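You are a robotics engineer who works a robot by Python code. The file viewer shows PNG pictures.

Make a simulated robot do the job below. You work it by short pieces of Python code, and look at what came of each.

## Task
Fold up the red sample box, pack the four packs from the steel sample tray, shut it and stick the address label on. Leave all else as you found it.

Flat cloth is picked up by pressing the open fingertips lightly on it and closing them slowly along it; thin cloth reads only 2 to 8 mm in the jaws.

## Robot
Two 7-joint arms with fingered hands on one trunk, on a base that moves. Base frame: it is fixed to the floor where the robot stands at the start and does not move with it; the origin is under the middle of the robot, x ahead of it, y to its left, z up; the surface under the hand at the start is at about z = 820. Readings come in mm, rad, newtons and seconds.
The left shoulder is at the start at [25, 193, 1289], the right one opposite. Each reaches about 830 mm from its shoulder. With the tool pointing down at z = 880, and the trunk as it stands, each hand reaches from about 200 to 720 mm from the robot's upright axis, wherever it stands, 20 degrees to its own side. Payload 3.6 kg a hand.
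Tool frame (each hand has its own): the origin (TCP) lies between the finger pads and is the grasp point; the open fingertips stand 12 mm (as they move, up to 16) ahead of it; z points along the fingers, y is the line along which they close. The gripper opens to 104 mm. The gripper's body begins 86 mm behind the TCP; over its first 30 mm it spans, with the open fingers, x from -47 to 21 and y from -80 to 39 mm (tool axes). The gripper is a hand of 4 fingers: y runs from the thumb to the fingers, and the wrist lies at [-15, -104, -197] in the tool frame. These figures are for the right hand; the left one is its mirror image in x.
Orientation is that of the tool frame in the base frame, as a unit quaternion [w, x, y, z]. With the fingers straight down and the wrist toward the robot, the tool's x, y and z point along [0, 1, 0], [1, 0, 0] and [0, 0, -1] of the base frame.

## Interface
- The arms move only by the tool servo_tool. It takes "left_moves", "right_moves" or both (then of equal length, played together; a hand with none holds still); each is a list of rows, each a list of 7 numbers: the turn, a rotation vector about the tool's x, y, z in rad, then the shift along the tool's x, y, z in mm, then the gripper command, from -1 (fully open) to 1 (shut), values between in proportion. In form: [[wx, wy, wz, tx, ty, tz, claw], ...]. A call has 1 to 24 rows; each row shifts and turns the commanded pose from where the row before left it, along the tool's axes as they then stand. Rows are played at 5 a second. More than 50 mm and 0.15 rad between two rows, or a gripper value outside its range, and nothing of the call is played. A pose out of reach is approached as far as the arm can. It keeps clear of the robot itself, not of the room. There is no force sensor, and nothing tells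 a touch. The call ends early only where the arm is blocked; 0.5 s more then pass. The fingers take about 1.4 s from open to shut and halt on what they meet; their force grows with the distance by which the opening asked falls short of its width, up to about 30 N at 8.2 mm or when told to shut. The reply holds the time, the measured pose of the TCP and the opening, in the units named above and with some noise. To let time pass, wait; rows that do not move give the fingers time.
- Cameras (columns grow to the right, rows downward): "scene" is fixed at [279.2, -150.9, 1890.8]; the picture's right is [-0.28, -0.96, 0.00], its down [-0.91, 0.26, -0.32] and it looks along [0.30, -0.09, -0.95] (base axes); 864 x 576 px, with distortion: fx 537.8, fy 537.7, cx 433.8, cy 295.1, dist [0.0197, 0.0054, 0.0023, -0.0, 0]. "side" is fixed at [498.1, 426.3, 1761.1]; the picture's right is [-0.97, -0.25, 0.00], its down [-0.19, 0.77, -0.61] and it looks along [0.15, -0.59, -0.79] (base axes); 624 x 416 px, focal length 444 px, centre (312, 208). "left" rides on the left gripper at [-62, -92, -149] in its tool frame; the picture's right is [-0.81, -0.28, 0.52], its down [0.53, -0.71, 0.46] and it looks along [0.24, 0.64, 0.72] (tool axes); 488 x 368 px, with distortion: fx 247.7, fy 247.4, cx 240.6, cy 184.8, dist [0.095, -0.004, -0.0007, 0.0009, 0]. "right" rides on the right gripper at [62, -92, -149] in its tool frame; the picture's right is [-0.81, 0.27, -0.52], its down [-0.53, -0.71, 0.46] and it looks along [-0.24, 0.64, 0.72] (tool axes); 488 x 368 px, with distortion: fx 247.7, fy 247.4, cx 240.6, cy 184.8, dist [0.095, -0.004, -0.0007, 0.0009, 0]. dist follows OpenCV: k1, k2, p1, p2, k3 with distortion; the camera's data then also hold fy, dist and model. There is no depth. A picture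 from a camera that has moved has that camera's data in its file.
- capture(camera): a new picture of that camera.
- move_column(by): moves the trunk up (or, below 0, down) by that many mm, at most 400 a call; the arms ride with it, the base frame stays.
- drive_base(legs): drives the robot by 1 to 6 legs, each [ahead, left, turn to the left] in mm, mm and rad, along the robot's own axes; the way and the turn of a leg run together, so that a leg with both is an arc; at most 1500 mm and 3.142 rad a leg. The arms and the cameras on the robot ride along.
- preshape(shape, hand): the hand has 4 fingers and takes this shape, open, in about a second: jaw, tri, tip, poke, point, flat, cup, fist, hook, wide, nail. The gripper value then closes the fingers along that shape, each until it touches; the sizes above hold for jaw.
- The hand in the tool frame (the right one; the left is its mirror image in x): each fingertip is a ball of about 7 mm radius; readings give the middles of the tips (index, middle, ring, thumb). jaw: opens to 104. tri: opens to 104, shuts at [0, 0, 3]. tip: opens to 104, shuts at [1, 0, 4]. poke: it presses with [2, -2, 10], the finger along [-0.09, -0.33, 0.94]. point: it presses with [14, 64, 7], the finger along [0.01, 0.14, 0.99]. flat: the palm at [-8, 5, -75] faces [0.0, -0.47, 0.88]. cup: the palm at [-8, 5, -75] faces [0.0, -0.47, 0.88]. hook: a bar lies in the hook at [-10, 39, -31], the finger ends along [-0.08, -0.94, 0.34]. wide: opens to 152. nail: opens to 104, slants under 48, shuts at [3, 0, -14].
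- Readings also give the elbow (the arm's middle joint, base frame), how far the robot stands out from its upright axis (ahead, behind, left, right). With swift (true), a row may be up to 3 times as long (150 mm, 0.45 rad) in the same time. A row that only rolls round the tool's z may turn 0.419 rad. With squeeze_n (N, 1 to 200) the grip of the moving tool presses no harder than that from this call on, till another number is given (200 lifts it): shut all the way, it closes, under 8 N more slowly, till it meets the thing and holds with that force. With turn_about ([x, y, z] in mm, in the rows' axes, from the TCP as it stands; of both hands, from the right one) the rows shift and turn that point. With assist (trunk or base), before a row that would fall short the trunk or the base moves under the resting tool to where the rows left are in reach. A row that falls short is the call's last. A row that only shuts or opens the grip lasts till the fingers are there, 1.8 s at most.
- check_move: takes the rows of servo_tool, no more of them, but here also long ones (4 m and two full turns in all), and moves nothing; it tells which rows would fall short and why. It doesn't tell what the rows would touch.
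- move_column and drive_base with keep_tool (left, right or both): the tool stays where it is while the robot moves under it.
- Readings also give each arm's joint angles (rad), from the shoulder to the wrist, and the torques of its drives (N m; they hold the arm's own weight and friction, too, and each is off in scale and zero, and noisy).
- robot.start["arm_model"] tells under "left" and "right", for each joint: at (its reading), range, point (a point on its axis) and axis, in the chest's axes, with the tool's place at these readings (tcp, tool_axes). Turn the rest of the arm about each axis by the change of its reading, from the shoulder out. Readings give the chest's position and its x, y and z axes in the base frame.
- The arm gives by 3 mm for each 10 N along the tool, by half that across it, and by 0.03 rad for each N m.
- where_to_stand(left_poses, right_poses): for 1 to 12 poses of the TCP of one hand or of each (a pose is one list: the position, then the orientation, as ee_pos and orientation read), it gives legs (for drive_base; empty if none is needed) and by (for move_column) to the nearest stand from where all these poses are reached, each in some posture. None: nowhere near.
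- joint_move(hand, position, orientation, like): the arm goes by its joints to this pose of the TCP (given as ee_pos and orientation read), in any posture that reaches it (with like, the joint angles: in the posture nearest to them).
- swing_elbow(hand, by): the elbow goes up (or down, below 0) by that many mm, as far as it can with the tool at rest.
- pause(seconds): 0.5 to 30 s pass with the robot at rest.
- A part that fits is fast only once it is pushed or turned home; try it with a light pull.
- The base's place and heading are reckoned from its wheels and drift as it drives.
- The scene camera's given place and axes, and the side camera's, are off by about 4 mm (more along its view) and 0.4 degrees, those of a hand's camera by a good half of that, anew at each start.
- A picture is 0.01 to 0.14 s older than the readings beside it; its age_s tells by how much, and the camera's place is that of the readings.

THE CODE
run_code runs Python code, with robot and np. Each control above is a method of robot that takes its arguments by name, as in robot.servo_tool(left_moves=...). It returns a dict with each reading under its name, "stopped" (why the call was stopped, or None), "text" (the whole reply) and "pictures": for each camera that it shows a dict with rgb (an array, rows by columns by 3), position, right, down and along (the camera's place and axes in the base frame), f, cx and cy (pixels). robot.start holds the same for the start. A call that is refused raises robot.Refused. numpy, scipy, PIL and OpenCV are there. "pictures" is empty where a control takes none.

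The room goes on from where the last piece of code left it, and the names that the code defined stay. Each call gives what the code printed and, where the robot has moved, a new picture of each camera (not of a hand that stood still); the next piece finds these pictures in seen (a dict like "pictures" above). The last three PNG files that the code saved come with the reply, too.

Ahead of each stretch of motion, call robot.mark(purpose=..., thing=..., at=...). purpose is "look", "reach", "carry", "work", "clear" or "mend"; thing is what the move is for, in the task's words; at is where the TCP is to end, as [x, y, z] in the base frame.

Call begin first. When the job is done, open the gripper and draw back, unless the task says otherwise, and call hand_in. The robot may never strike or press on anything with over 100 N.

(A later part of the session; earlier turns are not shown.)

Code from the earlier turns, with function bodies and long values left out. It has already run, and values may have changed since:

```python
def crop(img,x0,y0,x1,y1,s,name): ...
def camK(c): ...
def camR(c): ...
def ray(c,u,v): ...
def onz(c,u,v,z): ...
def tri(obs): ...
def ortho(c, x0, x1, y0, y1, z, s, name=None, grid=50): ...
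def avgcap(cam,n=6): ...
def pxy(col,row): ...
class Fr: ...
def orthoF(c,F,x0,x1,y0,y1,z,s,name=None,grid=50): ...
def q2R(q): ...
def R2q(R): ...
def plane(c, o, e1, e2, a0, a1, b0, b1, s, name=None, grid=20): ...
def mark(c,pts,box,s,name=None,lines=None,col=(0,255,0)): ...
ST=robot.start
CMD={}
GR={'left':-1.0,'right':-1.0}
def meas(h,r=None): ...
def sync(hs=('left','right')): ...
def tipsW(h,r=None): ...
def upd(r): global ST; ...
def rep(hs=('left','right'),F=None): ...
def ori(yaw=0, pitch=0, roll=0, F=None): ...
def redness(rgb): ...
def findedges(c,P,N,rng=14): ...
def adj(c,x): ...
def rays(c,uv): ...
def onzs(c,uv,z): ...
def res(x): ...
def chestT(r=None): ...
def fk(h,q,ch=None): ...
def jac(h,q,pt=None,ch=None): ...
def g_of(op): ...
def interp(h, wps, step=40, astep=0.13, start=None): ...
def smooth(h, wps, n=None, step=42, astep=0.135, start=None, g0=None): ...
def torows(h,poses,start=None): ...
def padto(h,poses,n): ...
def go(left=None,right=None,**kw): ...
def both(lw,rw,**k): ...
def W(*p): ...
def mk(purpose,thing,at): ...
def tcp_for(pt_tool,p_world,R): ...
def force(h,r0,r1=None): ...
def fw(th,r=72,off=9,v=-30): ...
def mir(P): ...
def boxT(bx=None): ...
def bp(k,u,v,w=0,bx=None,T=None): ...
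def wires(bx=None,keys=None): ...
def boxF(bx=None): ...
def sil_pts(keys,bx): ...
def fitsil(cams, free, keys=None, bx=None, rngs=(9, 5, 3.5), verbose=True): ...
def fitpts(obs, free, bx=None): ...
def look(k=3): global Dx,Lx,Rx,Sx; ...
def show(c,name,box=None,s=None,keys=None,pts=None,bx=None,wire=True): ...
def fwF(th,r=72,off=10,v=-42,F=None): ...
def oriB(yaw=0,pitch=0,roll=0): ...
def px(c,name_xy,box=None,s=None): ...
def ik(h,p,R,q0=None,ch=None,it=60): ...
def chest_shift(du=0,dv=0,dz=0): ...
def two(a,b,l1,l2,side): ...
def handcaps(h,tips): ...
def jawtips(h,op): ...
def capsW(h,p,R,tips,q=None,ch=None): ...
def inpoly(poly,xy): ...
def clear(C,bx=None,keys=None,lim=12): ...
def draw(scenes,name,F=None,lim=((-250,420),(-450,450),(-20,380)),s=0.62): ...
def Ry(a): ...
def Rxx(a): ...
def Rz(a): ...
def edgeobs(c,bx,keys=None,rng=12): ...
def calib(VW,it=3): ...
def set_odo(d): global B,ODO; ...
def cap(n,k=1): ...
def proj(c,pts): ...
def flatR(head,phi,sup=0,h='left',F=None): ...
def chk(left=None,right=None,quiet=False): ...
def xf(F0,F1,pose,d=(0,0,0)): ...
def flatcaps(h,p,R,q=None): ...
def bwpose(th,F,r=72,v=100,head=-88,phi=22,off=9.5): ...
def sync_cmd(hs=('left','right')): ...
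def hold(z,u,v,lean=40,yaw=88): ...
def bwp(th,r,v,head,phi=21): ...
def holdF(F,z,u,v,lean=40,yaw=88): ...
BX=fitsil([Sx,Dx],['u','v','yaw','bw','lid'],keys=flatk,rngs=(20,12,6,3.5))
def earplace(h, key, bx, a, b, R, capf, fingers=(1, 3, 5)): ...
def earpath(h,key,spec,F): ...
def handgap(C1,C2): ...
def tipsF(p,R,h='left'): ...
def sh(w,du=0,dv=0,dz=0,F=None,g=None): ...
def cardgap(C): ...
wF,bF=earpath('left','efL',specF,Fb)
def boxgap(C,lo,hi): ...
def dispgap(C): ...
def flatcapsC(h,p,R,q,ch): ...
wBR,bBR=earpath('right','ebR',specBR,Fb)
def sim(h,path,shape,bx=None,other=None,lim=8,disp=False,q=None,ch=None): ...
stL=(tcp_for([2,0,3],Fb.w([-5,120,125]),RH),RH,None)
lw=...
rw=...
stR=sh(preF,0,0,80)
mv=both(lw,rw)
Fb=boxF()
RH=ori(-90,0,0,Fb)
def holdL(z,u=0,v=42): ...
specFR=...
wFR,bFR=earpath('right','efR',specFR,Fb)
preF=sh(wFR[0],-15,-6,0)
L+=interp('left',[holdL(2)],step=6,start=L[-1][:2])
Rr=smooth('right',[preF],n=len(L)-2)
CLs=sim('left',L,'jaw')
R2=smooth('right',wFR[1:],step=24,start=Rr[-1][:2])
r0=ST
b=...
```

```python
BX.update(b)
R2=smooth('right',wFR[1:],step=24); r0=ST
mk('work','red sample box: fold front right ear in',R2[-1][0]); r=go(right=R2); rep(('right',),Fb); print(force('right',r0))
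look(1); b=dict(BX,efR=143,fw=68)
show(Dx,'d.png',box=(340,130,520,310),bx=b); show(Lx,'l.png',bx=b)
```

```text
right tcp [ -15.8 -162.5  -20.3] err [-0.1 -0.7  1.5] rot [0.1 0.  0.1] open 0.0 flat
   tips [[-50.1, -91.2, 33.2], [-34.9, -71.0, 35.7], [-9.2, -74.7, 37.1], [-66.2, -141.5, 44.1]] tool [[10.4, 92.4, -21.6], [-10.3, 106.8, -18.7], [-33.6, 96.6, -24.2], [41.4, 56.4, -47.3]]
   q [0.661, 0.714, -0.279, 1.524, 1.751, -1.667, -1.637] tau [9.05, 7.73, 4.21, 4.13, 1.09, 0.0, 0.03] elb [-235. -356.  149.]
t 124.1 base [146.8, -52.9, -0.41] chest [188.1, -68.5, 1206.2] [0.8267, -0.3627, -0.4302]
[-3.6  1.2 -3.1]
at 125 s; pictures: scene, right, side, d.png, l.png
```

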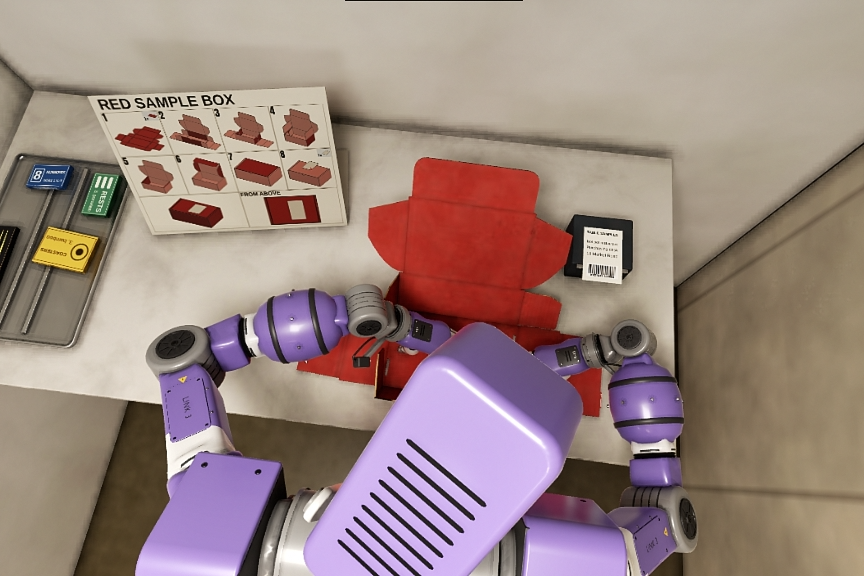

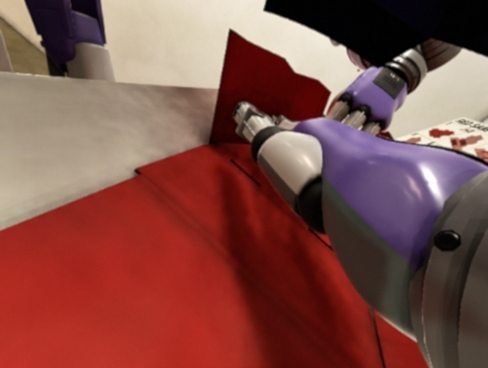

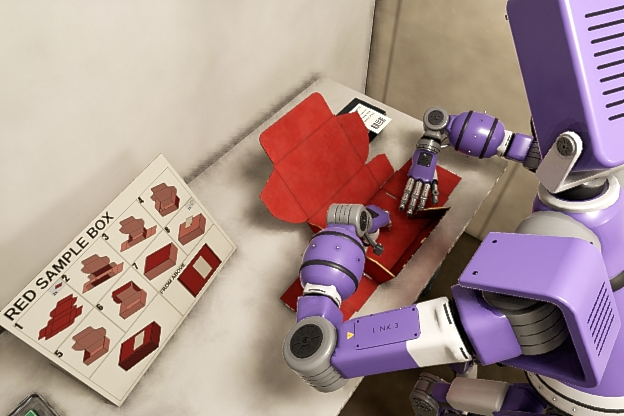

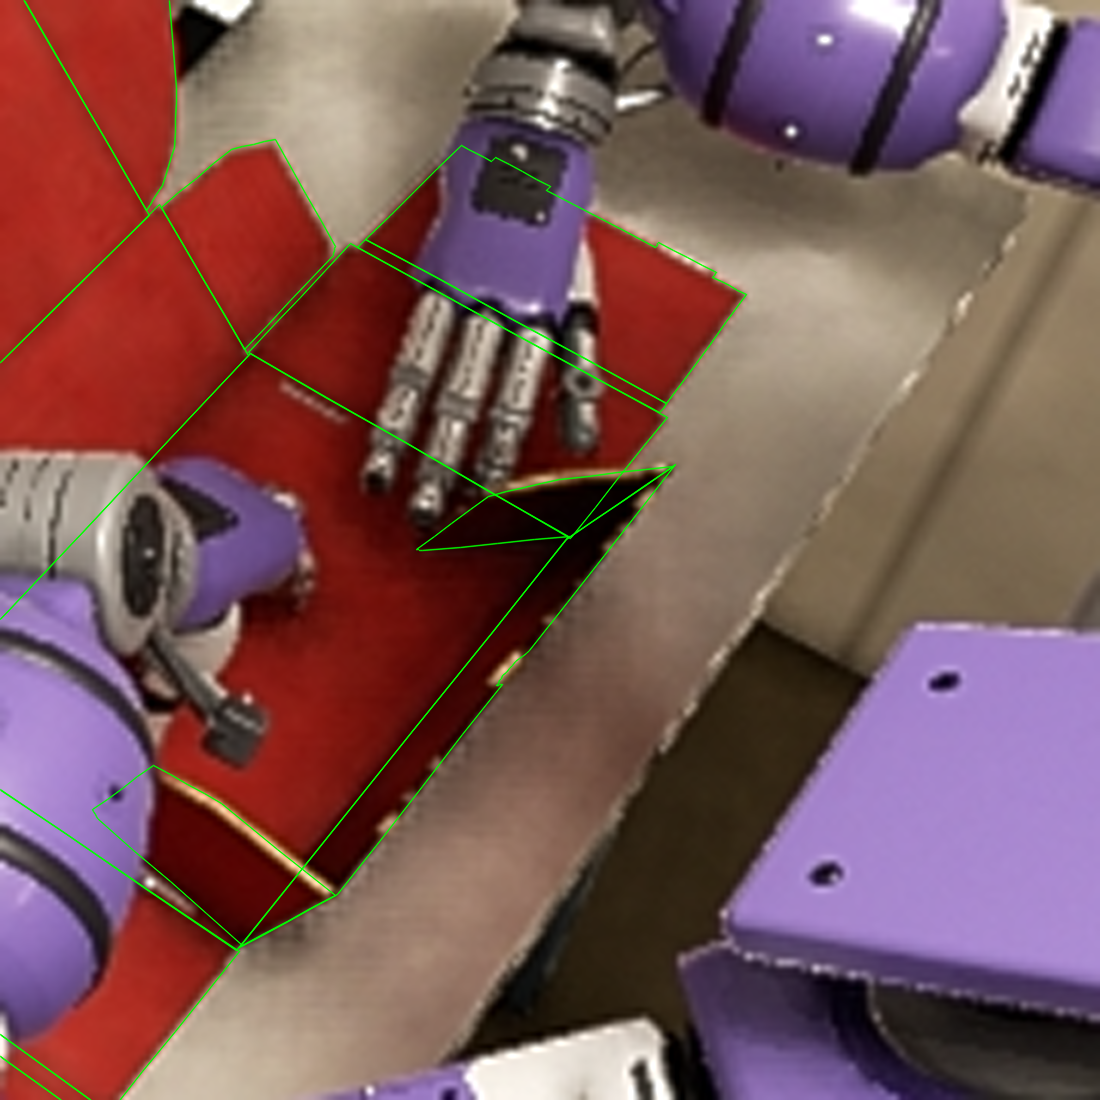

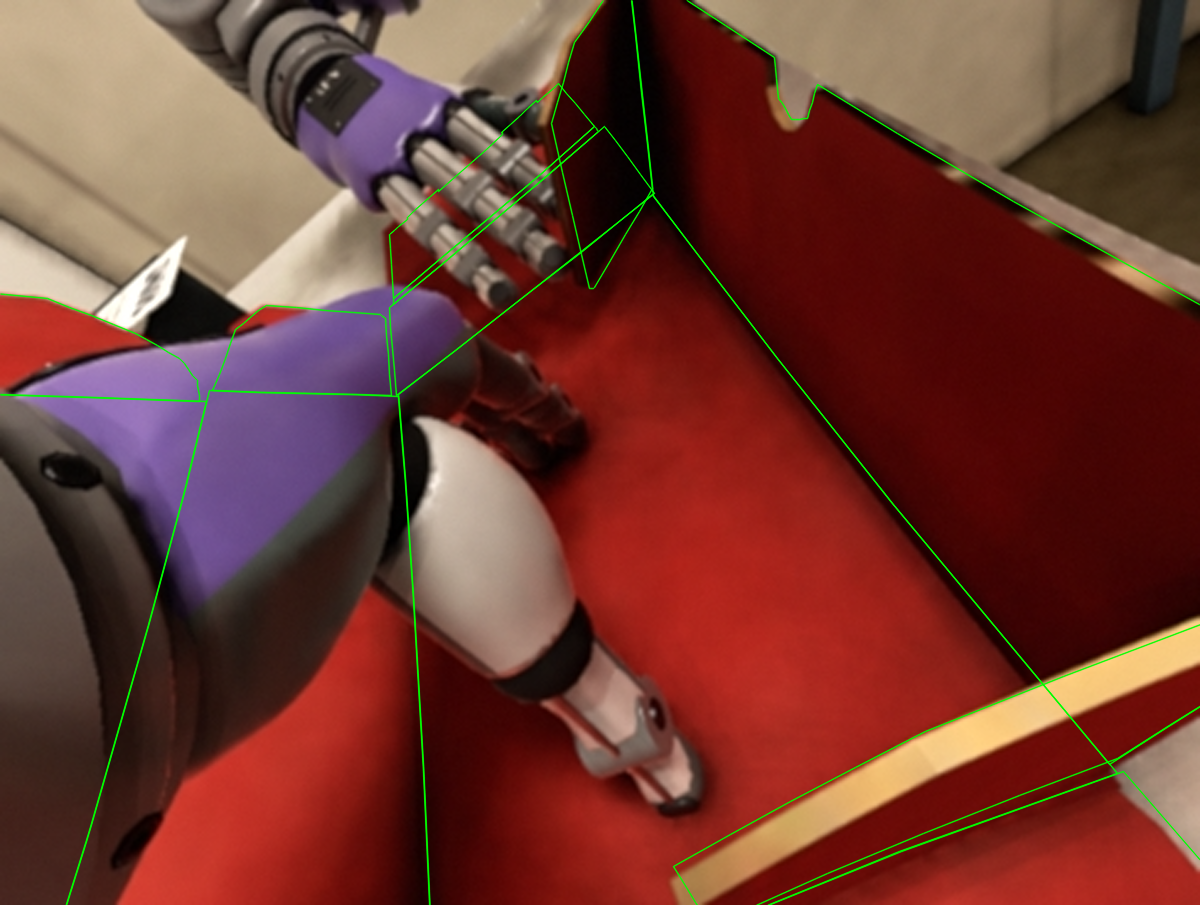

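```python
BX.update(fw=68,efR=82); Fb=boxF()
specBR=[(-2,48,32,62,74),(14,53,34,62,76),(36,57,34,62,80),(60,58,31,62,82),(84,57,26,62,80),(106,55,21,62,72),(126,53,17,62,65),(145,51,15,60,60)]
wBR,bBR=earpath('right','ebR',specBR,Fb)
preB=sh(wBR[0],13,-2,0)
wp=[sh(wFR[5],2,-6,3),sh(wFR[4],40,-40,8),sh(wBR[0],-45,-52,18),sh(wBR[0],4,-40,4),preB]
Ra=smooth('right',wp)
Rb=smooth('right',wBR[1:],step=24,start=Ra[-1][:2])
CLh=[capsW('left',*meas('left')[:2],ST['left_fingertips'])]
_=sim('right',Ra,'flat',disp=True); _=sim('right',wBR,'flat',bx=bBR,disp=True,other=CLh)
chk(right=Ra+Rb)
```

```text
0 [[-34.0, -94.0, 37.0], [-68.0, -161.0, 47.0]] ik 0 q4 1.52 {'efR/i1': 4, 'efR/i2': -9, 'efR/m1': -11, 'efR/m2': -9, 'efR/r1': 8}  (95, 'wrist')
1 [[-22.0, -128.0, 43.0], [-60.0, -193.0, 52.0]] ik 0 q4 1.47 {'efR/i2': 1, 'efR/m2': -9}  (113, 'wrist')
2 [[-0.0, -164.0, 47.0], [-41.0, -227.0, 57.0]] ik 0 q4 1.32 {}  (112, 'p')
3 [[20.0, -189.0, 48.0], [-25.0, -249.0, 57.0]] ik 0 q4 1.23 {}  (106, 'p')
4 [[44.0, -208.0, 46.0], [-9.0, -262.0, 55.0]] ik 0 q4 1.18 {}  (97, 'p')
5 [[67.0, -223.0, 43.0], [8.0, -270.0, 52.0]] ik 0 q4 1.15 {}  (78, 'r2')
6 [[90.0, -234.0, 38.0], [26.0, -274.0, 47.0]] ik 0 q4 1.15 {}  (59, 'r2')
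7 [[126.0, -227.0, 27.0], [62.0, -267.0, 37.0]] ik 0 q4 0.96 {}  (37, 'r2')
8 [[148.0, -205.0, 21.0], [84.0, -245.0, 30.0]] ik 0 q4 0.9 {}  (20, 'p')
9 [[149.0, -184.0, 20.0], [85.0, -224.0, 29.0]] ik 0 q4 0.99 {'ebR/i2': 4}  (19, 'p')
0 [[136.0, -182.0, 20.0], [72.0, -222.0, 29.0]] ik 0 q4 1.07 {'ebR/i2': -8, 'ebR/m2': 5} (173, 'i2', 'r2') (31, 'p')
1 [[121.0, -182.0, 34.0], [59.0, -224.0, 44.0]] ik 0 q4 1.15 {'ebR/i2': -3} (169, 'i2', 'r2') (35, 'r1')
2 [[99.0, -174.0, 48.0], [40.0, -220.0, 57.0]] ik 0 q4 1.23 {'ebR/i2': -1} (156, 'i2', 'm1') (49, 'r1')
3 [[72.0, -160.0, 55.0], [14.0, -208.0, 64.0]] ik 0 q4 1.38 {'ebR/i2': 0, 'ebR/m2': 1} (134, 'm2', 'r1') (76, 'r1')
4 [[47.0, -141.0, 57.0], [-12.0, -187.0, 66.0]] ik 0 q4 1.57 {'ebR/i2': 6, 'ebR/m2': 0} (108, 'm2', 'm1') (106, 'r1')
5 [[44.0, -118.0, 54.0], [-22.0, -155.0, 64.0]] ik 0 q4 1.78 {'ebR/m2': -1} (84, 'i2', 'm1') (124, 'r1')
6 [[47.0, -96.0, 49.0], [-22.0, -126.0, 58.0]] ik 0 q4 1.91 {'efR/t1': 2, 'efR/t2': -9, 'ebR/m2': -1, 'ebR/r2': 8} (61, 'i2', 'm1') (136, 'p')
7 [[55.0, -78.0, 39.0], [-17.0, -101.0, 49.0]] ik 0 q4 1.97 {'efR/i1': 5, 'efR/t0': 7, 'efR/t1': -10, 'efR/t2': 3, 'ebR/m2': -1, 'ebR/r2': 3} (44, 'i2', 'r2') (143, 'p')
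every row is in reach
at 125 s; pictures: scene, side
```

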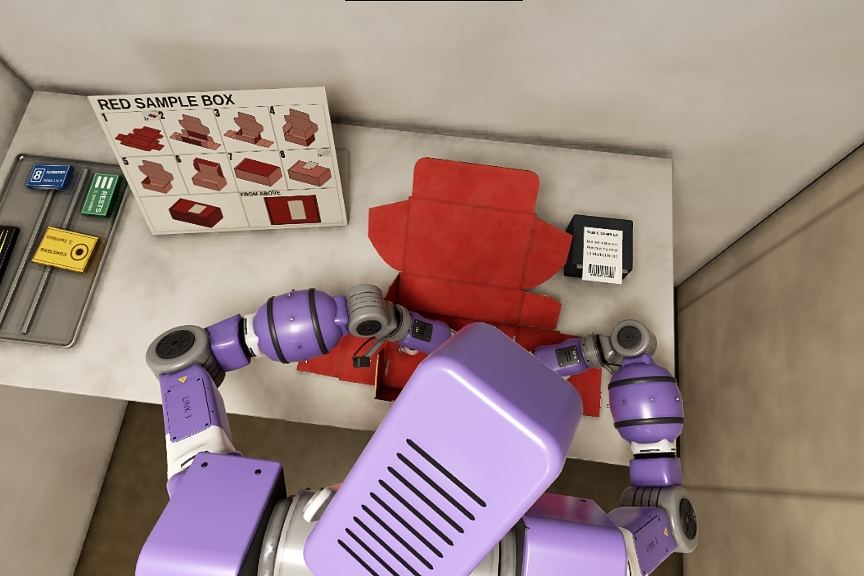

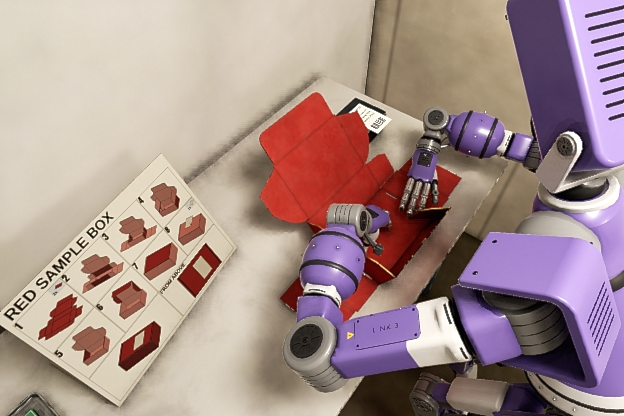

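```python
specBR=[(-2,48,32,62,74),(14,53,34,62,76),(36,57,34,62,80),(60,58,31,62,84),(84,57,28,60,88),(106,55,24,54,88),(126,53,21,48,86),(145,51,19,46,84)]
wBR,bBR=earpath('right','ebR',specBR,Fb)
_=sim('right',wBR,'flat',bx=bBR,disp=True,other=CLh,lim=12)
Rb=smooth('right',wBR[1:],step=24,start=Ra[-1][:2]); chk(right=Ra+Rb)
```

```text
0 [[136.0, -182.0, 20.0], [72.0, -222.0, 29.0]] ik 0 q4 1.07 {'ebR/i1': 12, 'ebR/i2': -8, 'ebR/m1': 12, 'ebR/m2': 5, 'table/i2': 10, 'table/m2': 12} (173, 'i2', 'r2') (31, 'p')
1 [[121.0, -182.0, 34.0], [59.0, -224.0, 44.0]] ik 0 q4 1.15 {'ebR/i2': -3, 'ebR/m2': 12} (169, 'i2', 'r2') (35, 'r1')
2 [[99.0, -174.0, 48.0], [40.0, -220.0, 57.0]] ik 0 q4 1.23 {'ebR/i2': -1, 'ebR/m2': 10} (156, 'i2', 'm1') (49, 'r1')
3 [[70.0, -160.0, 55.0], [14.0, -210.0, 64.0]] ik 0 q4 1.34 {'ebR/i2': 0, 'ebR/m2': 0} (133, 'm2', 'm1') (76, 'r1')
4 [[48.0, -141.0, 57.0], [-4.0, -195.0, 66.0]] ik 0 q4 1.41 {'ebR/i2': 9, 'ebR/m2': -1} (108, 'm2', 'm1') (91, 'p')
5 [[49.0, -119.0, 52.0], [-4.0, -173.0, 62.0]] ik 0 q4 1.46 {'ebR/m2': -1, 'ebR/r2': 5} (88, 'm2', 'm1') (90, 'p')
6 [[47.0, -99.0, 44.0], [-7.0, -151.0, 53.0]] ik 0 q4 1.53 {'efR/t2': 9, 'ebR/m2': 0, 'ebR/r2': 0} (69, 'm2', 'r2') (96, 'p')
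7 [[47.0, -82.0, 36.0], [-9.0, -132.0, 45.0]] ik 0 q4 1.58 {'efR/t1': 12, 'efR/t2': -2, 'ebR/m2': 5, 'ebR/r2': -1} (52, 'm2', 'r2') (103, 'p')
every row is in reach
at 125 s; pictures: scene, side
```

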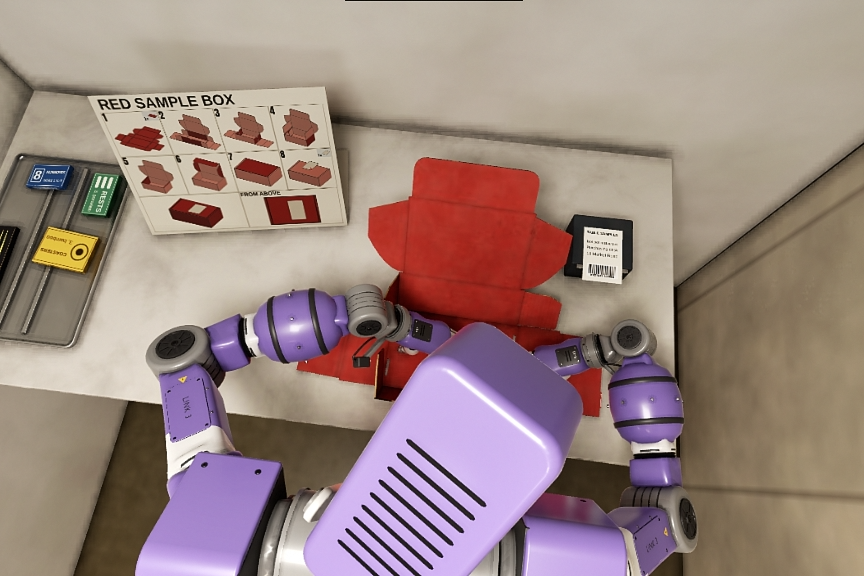

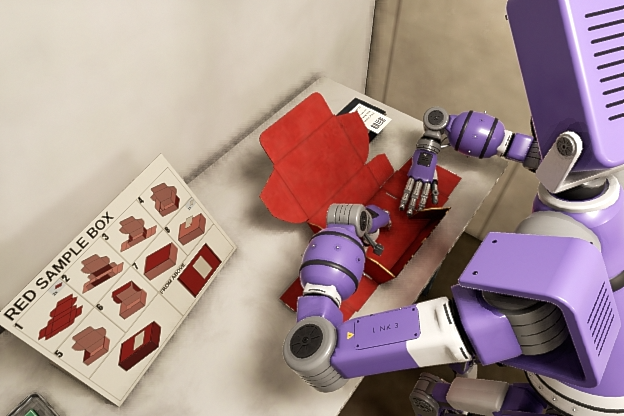

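```python
specBR[-1]=(144,51,23,43,88); specBR[-2]=(126,53,23,48,88)
wBR,bBR=earpath('right','ebR',specBR,Fb)
_=sim('right',wBR[-2:],'flat',bx=bBR[-2:],disp=True,other=CLh,lim=12)
Rb=smooth('right',wBR[1:],step=24,start=Ra[-1][:2])
mk('reach','red sample box: back right ear',Ra[-1][0]); r=go(right=Ra)
if not r['stopped']:
    r0=ST; mk('work','red sample box: fold back right ear in',Rb[-1][0]); r=go(right=Rb); rep(('right',),Fb); print(force('right',r0))
look(); b=fitsil([Sx,Dx],['u','v','yaw','bw','lid','fw'],bx=dict(BX,ebR=143,bw=50))
show(Dx,'d.png',box=(340,130,520,310),bx=b); show(Lx,'l.png',bx=b)
```

```text
0 [[46.0, -99.0, 46.0], [-6.0, -153.0, 55.0]] ik 0 q4 1.5 {'efR/t2': 11, 'ebR/m2': 1, 'ebR/r2': 0} (68, 'm2', 'r2') (93, 'p')
1 [[49.0, -86.0, 38.0], [-4.0, -140.0, 48.0]] ik 0 q4 1.5 {'efR/t2': 4, 'ebR/m2': 7, 'ebR/r2': -1} (57, 'm2', 'r2') (90, 'p')
right tcp [  37.1 -177.7  -17.7] err [ 1.4  0.3 -0.7] rot [-0.1 -0.2 -0.1] open 0.0 flat
   tips [[29.1, -97.2, 35.1], [50.9, -85.6, 39.0], [73.4, -96.1, 39.9], [-3.1, -140.4, 46.5]] tool [[10.8, 93.7, -20.8], [-10.5, 106.7, -19.9], [-33.4, 97.9, -24.1], [41.4, 56.4, -47.3]]
   q [0.627, 0.726, -0.197, 1.497, 1.749, -1.436, -1.494] tau [10.14, 7.93, 4.33, 4.67, 1.0, 0.13, 0.06] elb [-243. -361.  151.]
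t 130.3 base [146.8, -53.0, -0.41] chest [188.0, -68.6, 1206.6] [0.8269, -0.3629, -0.4295]
[-0.4 -2.   2.8]
{'u': (48.5, 0.3), 'v': (-48.3, 0.3), 'yaw': (-1.6, 0.1), 'bw': (51.1, 0.6), 'lid': (0.2, 0.8), 'fw': (65.5, 0.5)} n [180, 158] rms 0.48
at 132 s; pictures: scene, right, left, side, d.png, l.png
```

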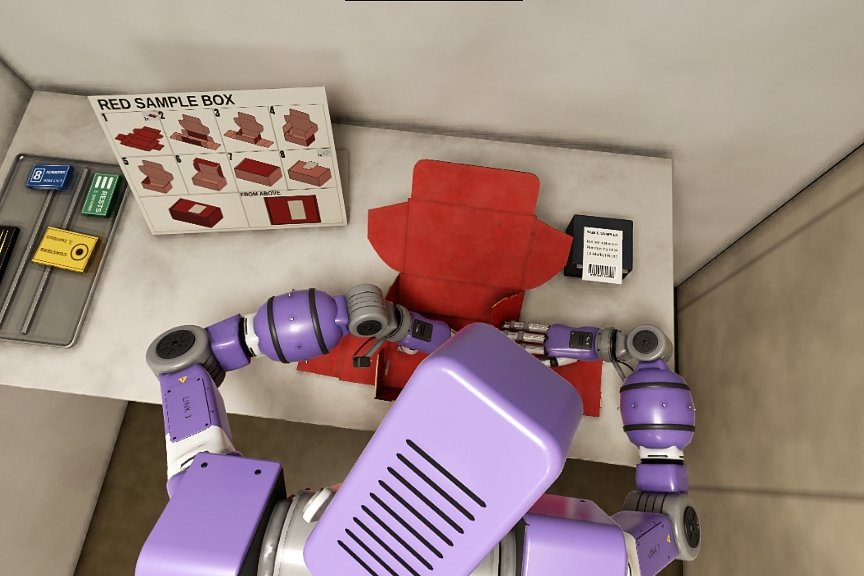

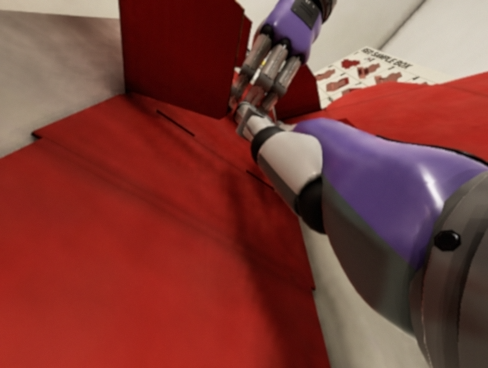

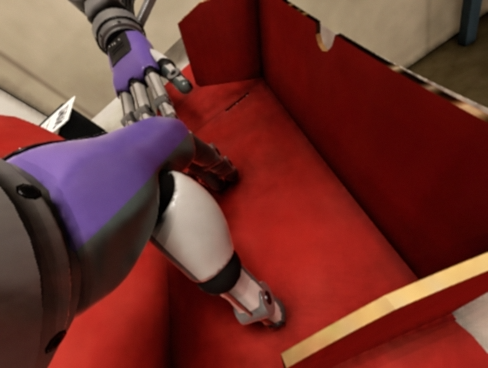

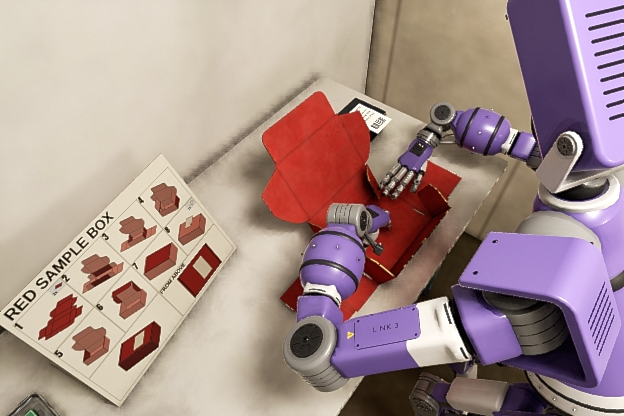

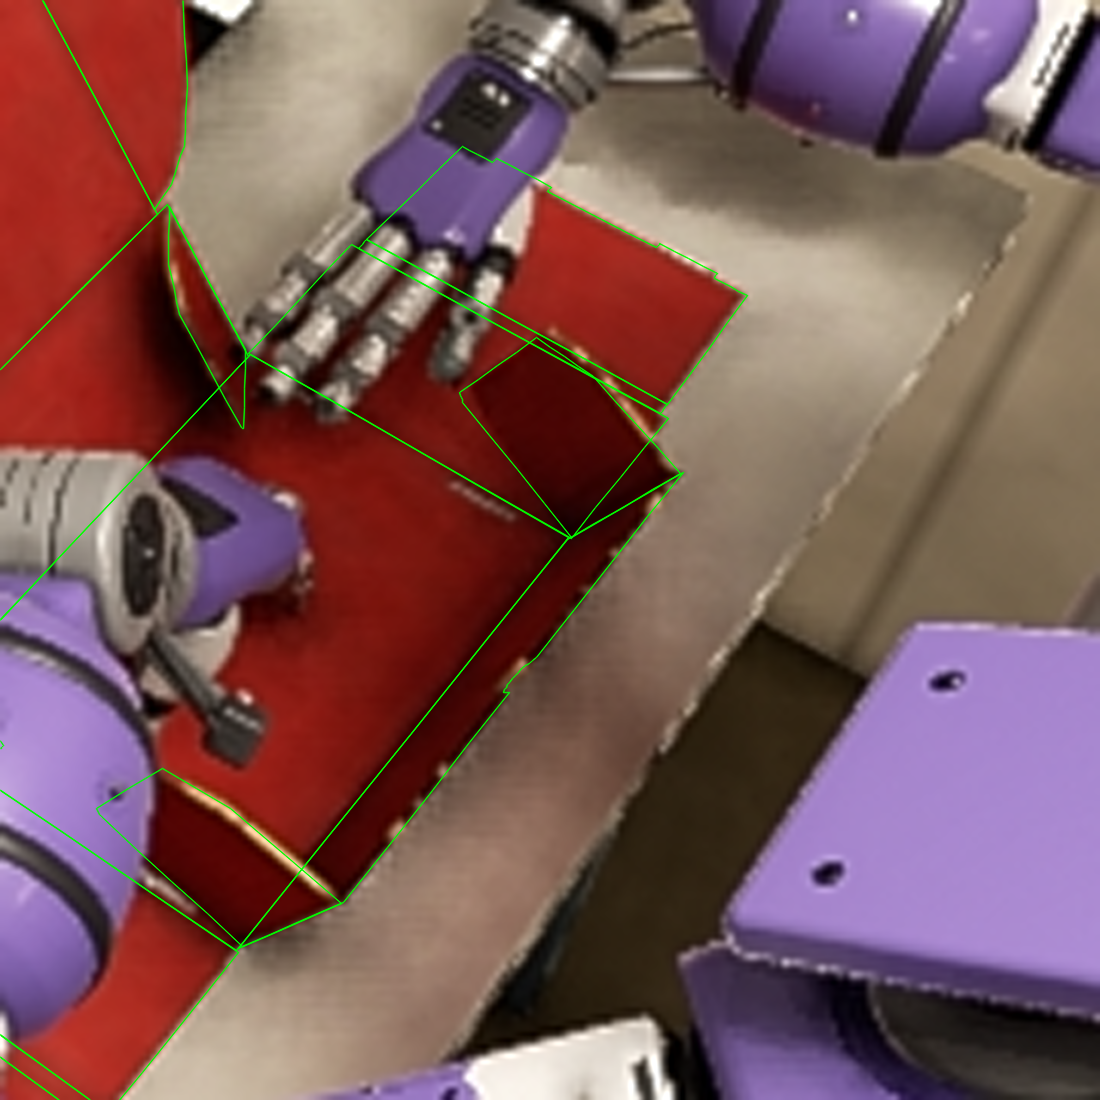

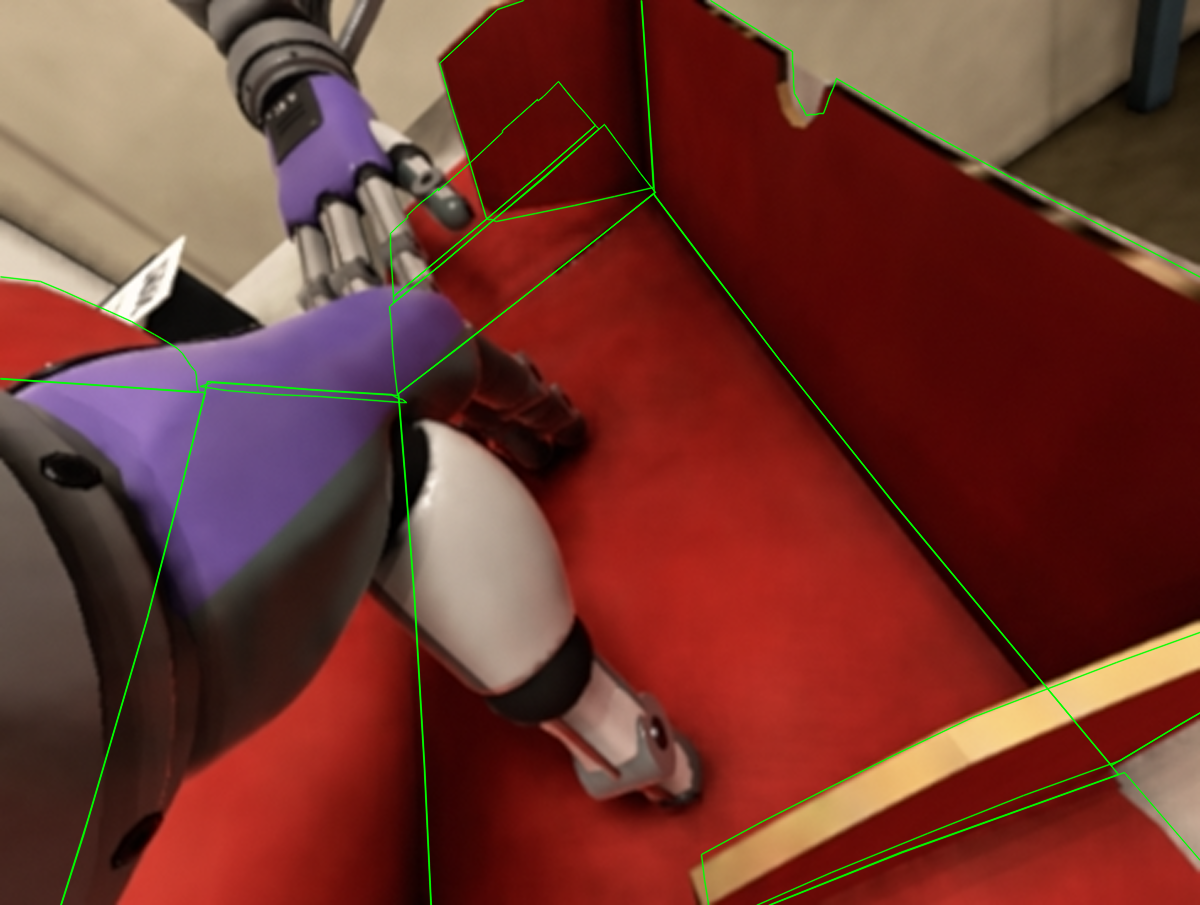

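```python
BX.update(b); BX.update(ebR=81); Fb=boxF(); rep(('left',),Fb)
RN=ori(90,8,0,Fb)
stN=(Fb.w([0,-296,42]),RN,None)
Ra=smooth('right',[sh(wBR[5],-2,-4,0),sh(wBR[4],-22,-30,8),stN])
_=sim('right',Ra,'flat',disp=True)
if chk(right=Ra):
    mk('reach','red sample box: right side flap',stN[0]); r=go(right=Ra)
    upd(robot.preshape(shape='nail',hand='right')); GR['right']=-1
    rep(('right',),Fb); print(ST['text'])
    look(); b=fitsil([Sx,Dx],['u','v','yaw','bw','lid','fw']); show(Rx,'r.png',bx=b); show(Dx,'d.png',box=(340,110,520,290),bx=b)
```

```text
left tcp [-1.4 40.2 11.9] err [ 0.3 -1.5  6.9] rot [-1.6 -0.3 -0.3] open 94.6 jaw
   tips [[-7.1, -16.9, 10.3], [9.2, -18.9, 10.8], [25.8, -19.4, 13.4], [-1.4, 98.8, 9.3]] tool [[-5.5, 57.1, 3.1], [10.8, 59.0, 2.8], [27.5, 59.5, 0.3], [-0.3, -58.6, 1.0]]
   q [1.375, 0.688, -1.363, 1.941, 1.333, -0.93, -0.492] tau [7.63, 2.3, 1.15, 0.79, -0.59, -0.67, 0.09] elb [-118.  404.  228.]
t 130.3 base [146.8, -53.0, -0.41] chest [188.0, -68.6, 1206.6] [0.8269, -0.3629, -0.4295]
0 [[50.0, -109.0, 48.0], [-3.0, -163.0, 57.0]] ik 0 q4 1.47 {'ebR/i2': -9, 'ebR/m1': 7, 'ebR/m2': -9, 'ebR/r2': -8}  (90, 'p')
1 [[38.0, -148.0, 58.0], [-14.0, -202.0, 67.0]] ik 0 q4 1.44 {'ebR/m2': 1}  (101, 'p')
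2 [[23.0, -177.0, 65.0], [-29.0, -230.0, 77.0]] ik 0 q4 1.47 {}  (118, 'r1')
3 [[13.0, -190.0, 71.0], [-38.0, -243.0, 89.0]] ik 0 q4 1.57 {}  (128, 'r1')
4 [[10.0, -194.0, 75.0], [-41.0, -246.0, 97.0]] ik 0 q4 1.62 {}  (131, 'r1')
every row is in reach
right tcp [   1.3 -294.3   42.7] err [1.3 1.7 0.7] rot [ 0.1 -0.1 -0.2] open 93.8 nail
   tips [[1.6, -236.1, 49.2], [10.4, -302.6, 86.9], [26.4, -308.0, 93.8], [-7.5, -344.2, 32.0]] tool [[-0.2, 58.6, 1.8], [-9.2, -1.9, -44.9], [-25.3, -6.2, -52.5], [8.6, -50.9, 3.5]]
   q [0.501, 1.019, -0.017, 1.628, 1.806, -1.562, -1.461] tau [9.27, 11.83, 5.79, 3.41, 0.77, 0.14, 0.02] elb [-274. -425.  215.]
t 137.0 base [146.8, -53.0, -0.41] chest [187.9, -68.6, 1206.6] [0.8269, -0.3629, -0.4295]
time: 137.0
left_ee_pos: [498.9, -205.9, 832.2]
left_orientation: [0.013, 0.976, -0.218, 0.001]
left_opening: 92.9
left_shape: jaw
left_fingertips: [[-5.5, 57.1, 3.1], [11.0, 59.2, 3.9], [27.5, 59.5, 0.3], [0.7, -58.1, 1.2]]
left_joint angles: [1.375, 0.686, -1.363, 1.941, 1.333, -0.932, -0.49]
left_joint torques: [7.53, 1.82, 1.07, 0.6, -0.92, -0.88, 0.08]
left_elbow: [546.2, 173.2, 1048.0]
right_ee_pos: [360.5, -510.3, 862.7]
right_orientation: [0.016, 0.217, 0.974, 0.069]
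right_opening: 93.8
right_shape: nail
right_fingertips: [[-0.2, 58.6, 1.8], [-9.2, -1.9, -44.9], [-25.3, -6.2, -52.5], [8.6, -50.9, 3.5]]
right_joint angles: [0.501, 1.019, -0.017, 1.628, 1.806, -1.562, -1.461]
right_joint torques: [9.27, 11.83, 5.79, 3.41, 0.77, 0.14, 0.02]
right_elbow: [55.9, -513.3, 1035.4]
trunk travel left (down, up): [-430.0, 106.0]
robot x, y, heading: [146.8, -53.0, -0.41]
stands out: [456.0, 260.0, 435.0, 559.0]
chest position: [187.9, -68.6, 1206.6]
chest axes: [[0.8269, -0.3629, -0.4295], [0.4017, 0.9158, -0.0003], [0.3935, -0.1722, 0.9031]]
{'u': (48.8, 0.2), 'v': (-48.5, 0.3), 'yaw': (-1.5, 0.1), 'bw': (49.2, 0.6), 'lid': (-0.5, 0.9), 'fw': (65.5, 0.5)} n [200, 164] rms 0.52
at 139 s; pictures: scene, right, side, r.png, d.png
```

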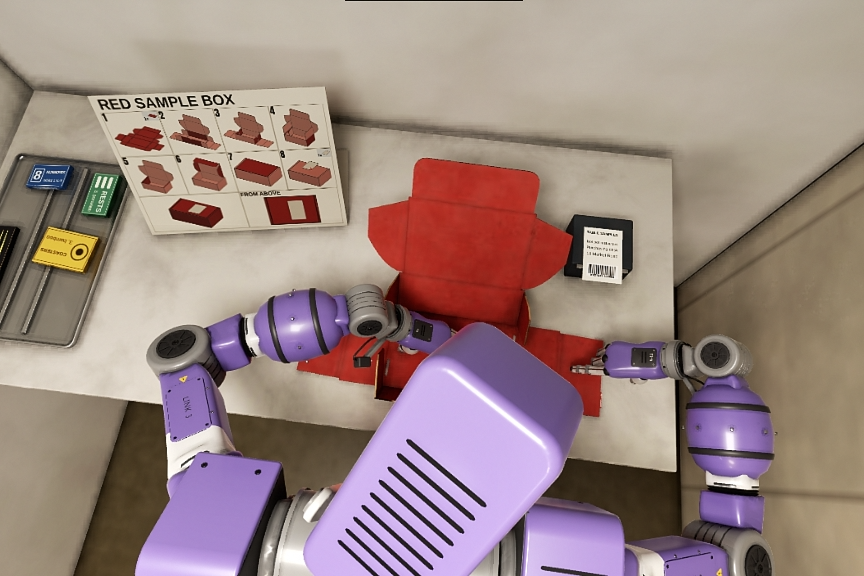

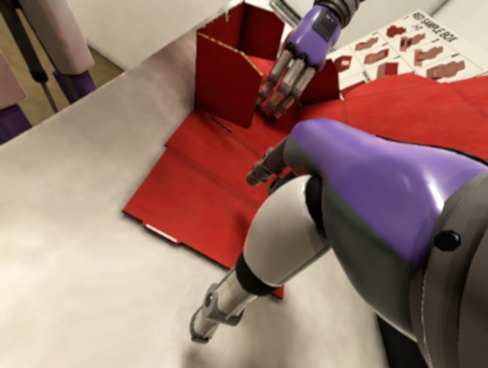

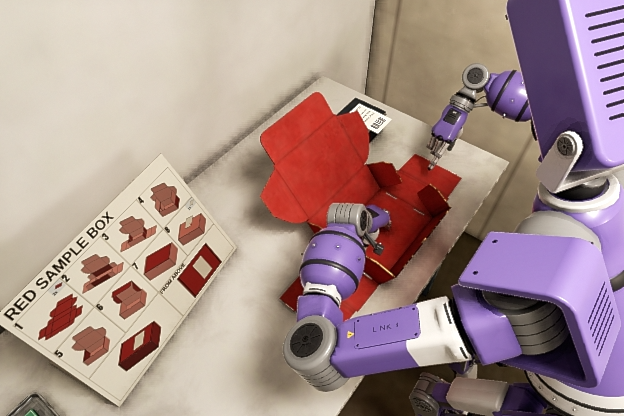

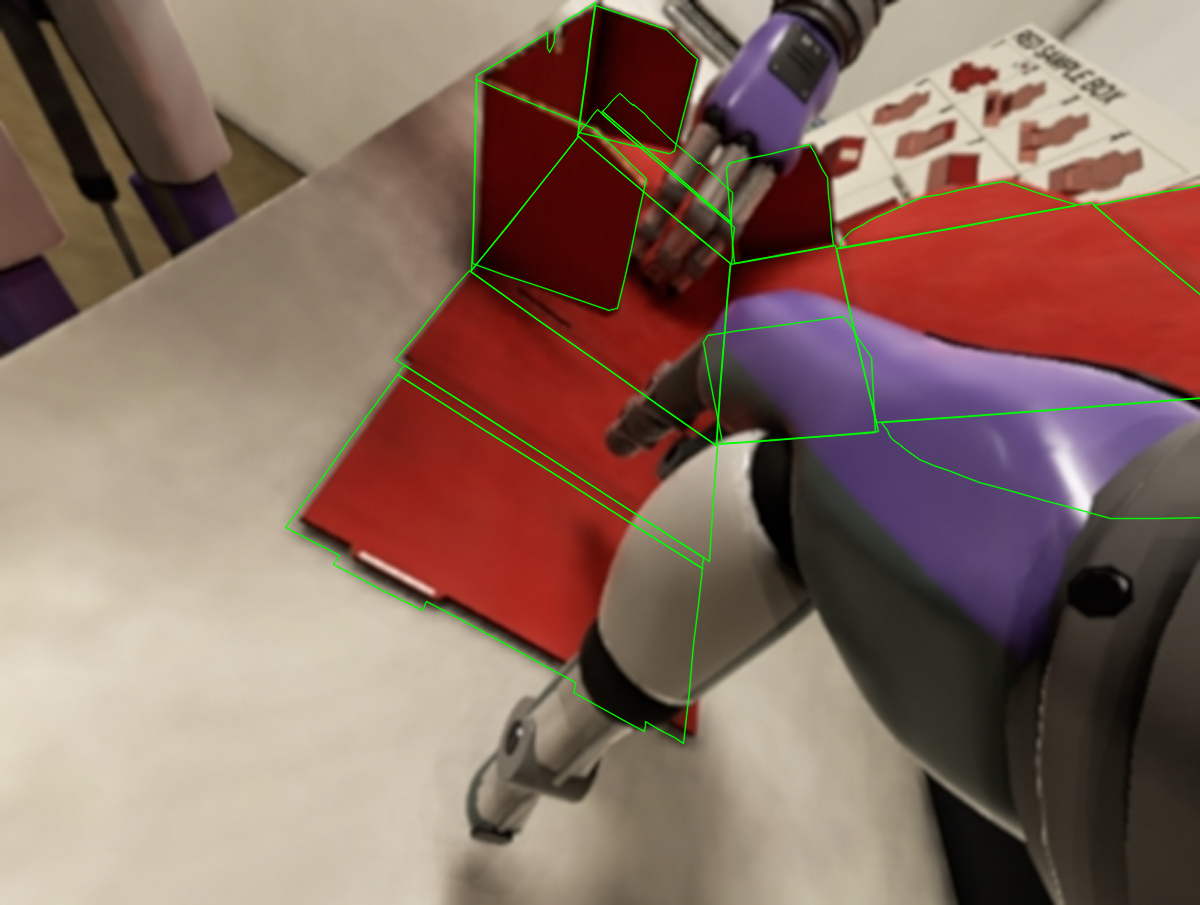

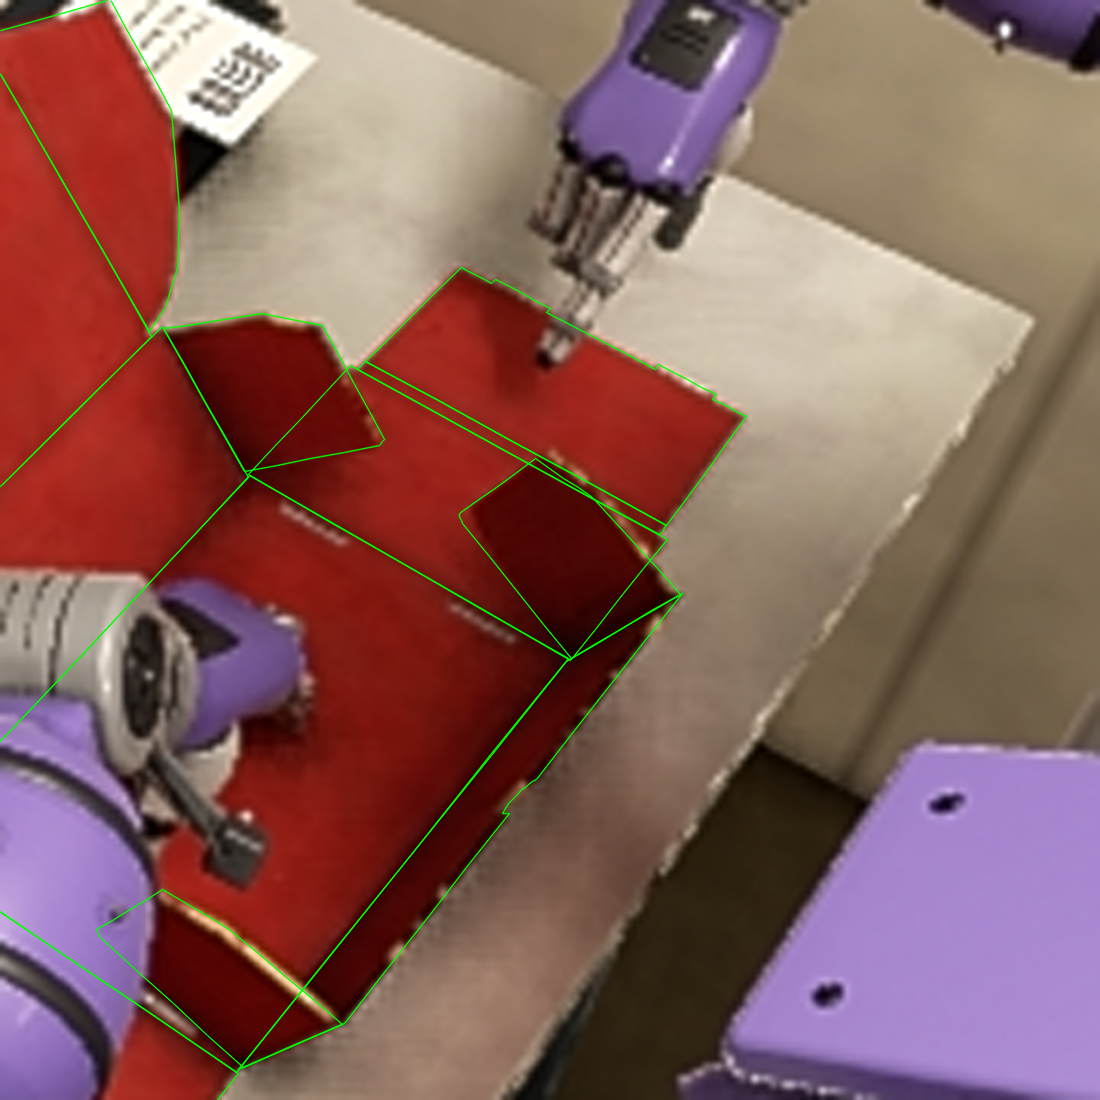

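```python
BX.update(b); Fb=boxF(); RN=ori(90,8,0,Fb)
Ra=smooth('right',[(Fb.w([2,-294,19]),RN,g_of(38))],n=5)
r=go(right=Ra); rep(('right',),Fb)
look(); 
show(Rx,'r.png',bx=BX); show(Rx,'r2.png',box=(170,170,330,330),wire=False,pts=tipsW('right')); show(Dx,'d.png',box=(410,130,490,210),bx=BX)
```

```text
right tcp [   2.1 -294.1   17.4] err [ 0.1 -0.1 -1.6] rot [ 0.1 -0.1 -0.3] open 40.9 nail
   tips [[0.2, -269.7, 35.1], [10.9, -305.1, 63.7], [27.6, -309.3, 70.9], [1.9, -325.2, 29.2]] tool [[2.0, 26.7, -14.1], [-8.9, -4.3, -47.4], [-25.7, -7.3, -55.1], [0.0, -29.1, -16.1]]
   q [0.511, 0.984, -0.054, 1.576, 1.772, -1.548, -1.51] tau [8.08, 12.27, 5.7, 4.03, 0.83, 0.1, 0.09] elb [-273. -416.  207.]
t 142.5 base [146.8, -53.0, -0.41] chest [187.9, -68.6, 1206.6] [0.827, -0.3629, -0.4295]
at 145 s; pictures: scene, right, side, r.png, r2.png, d.png
```

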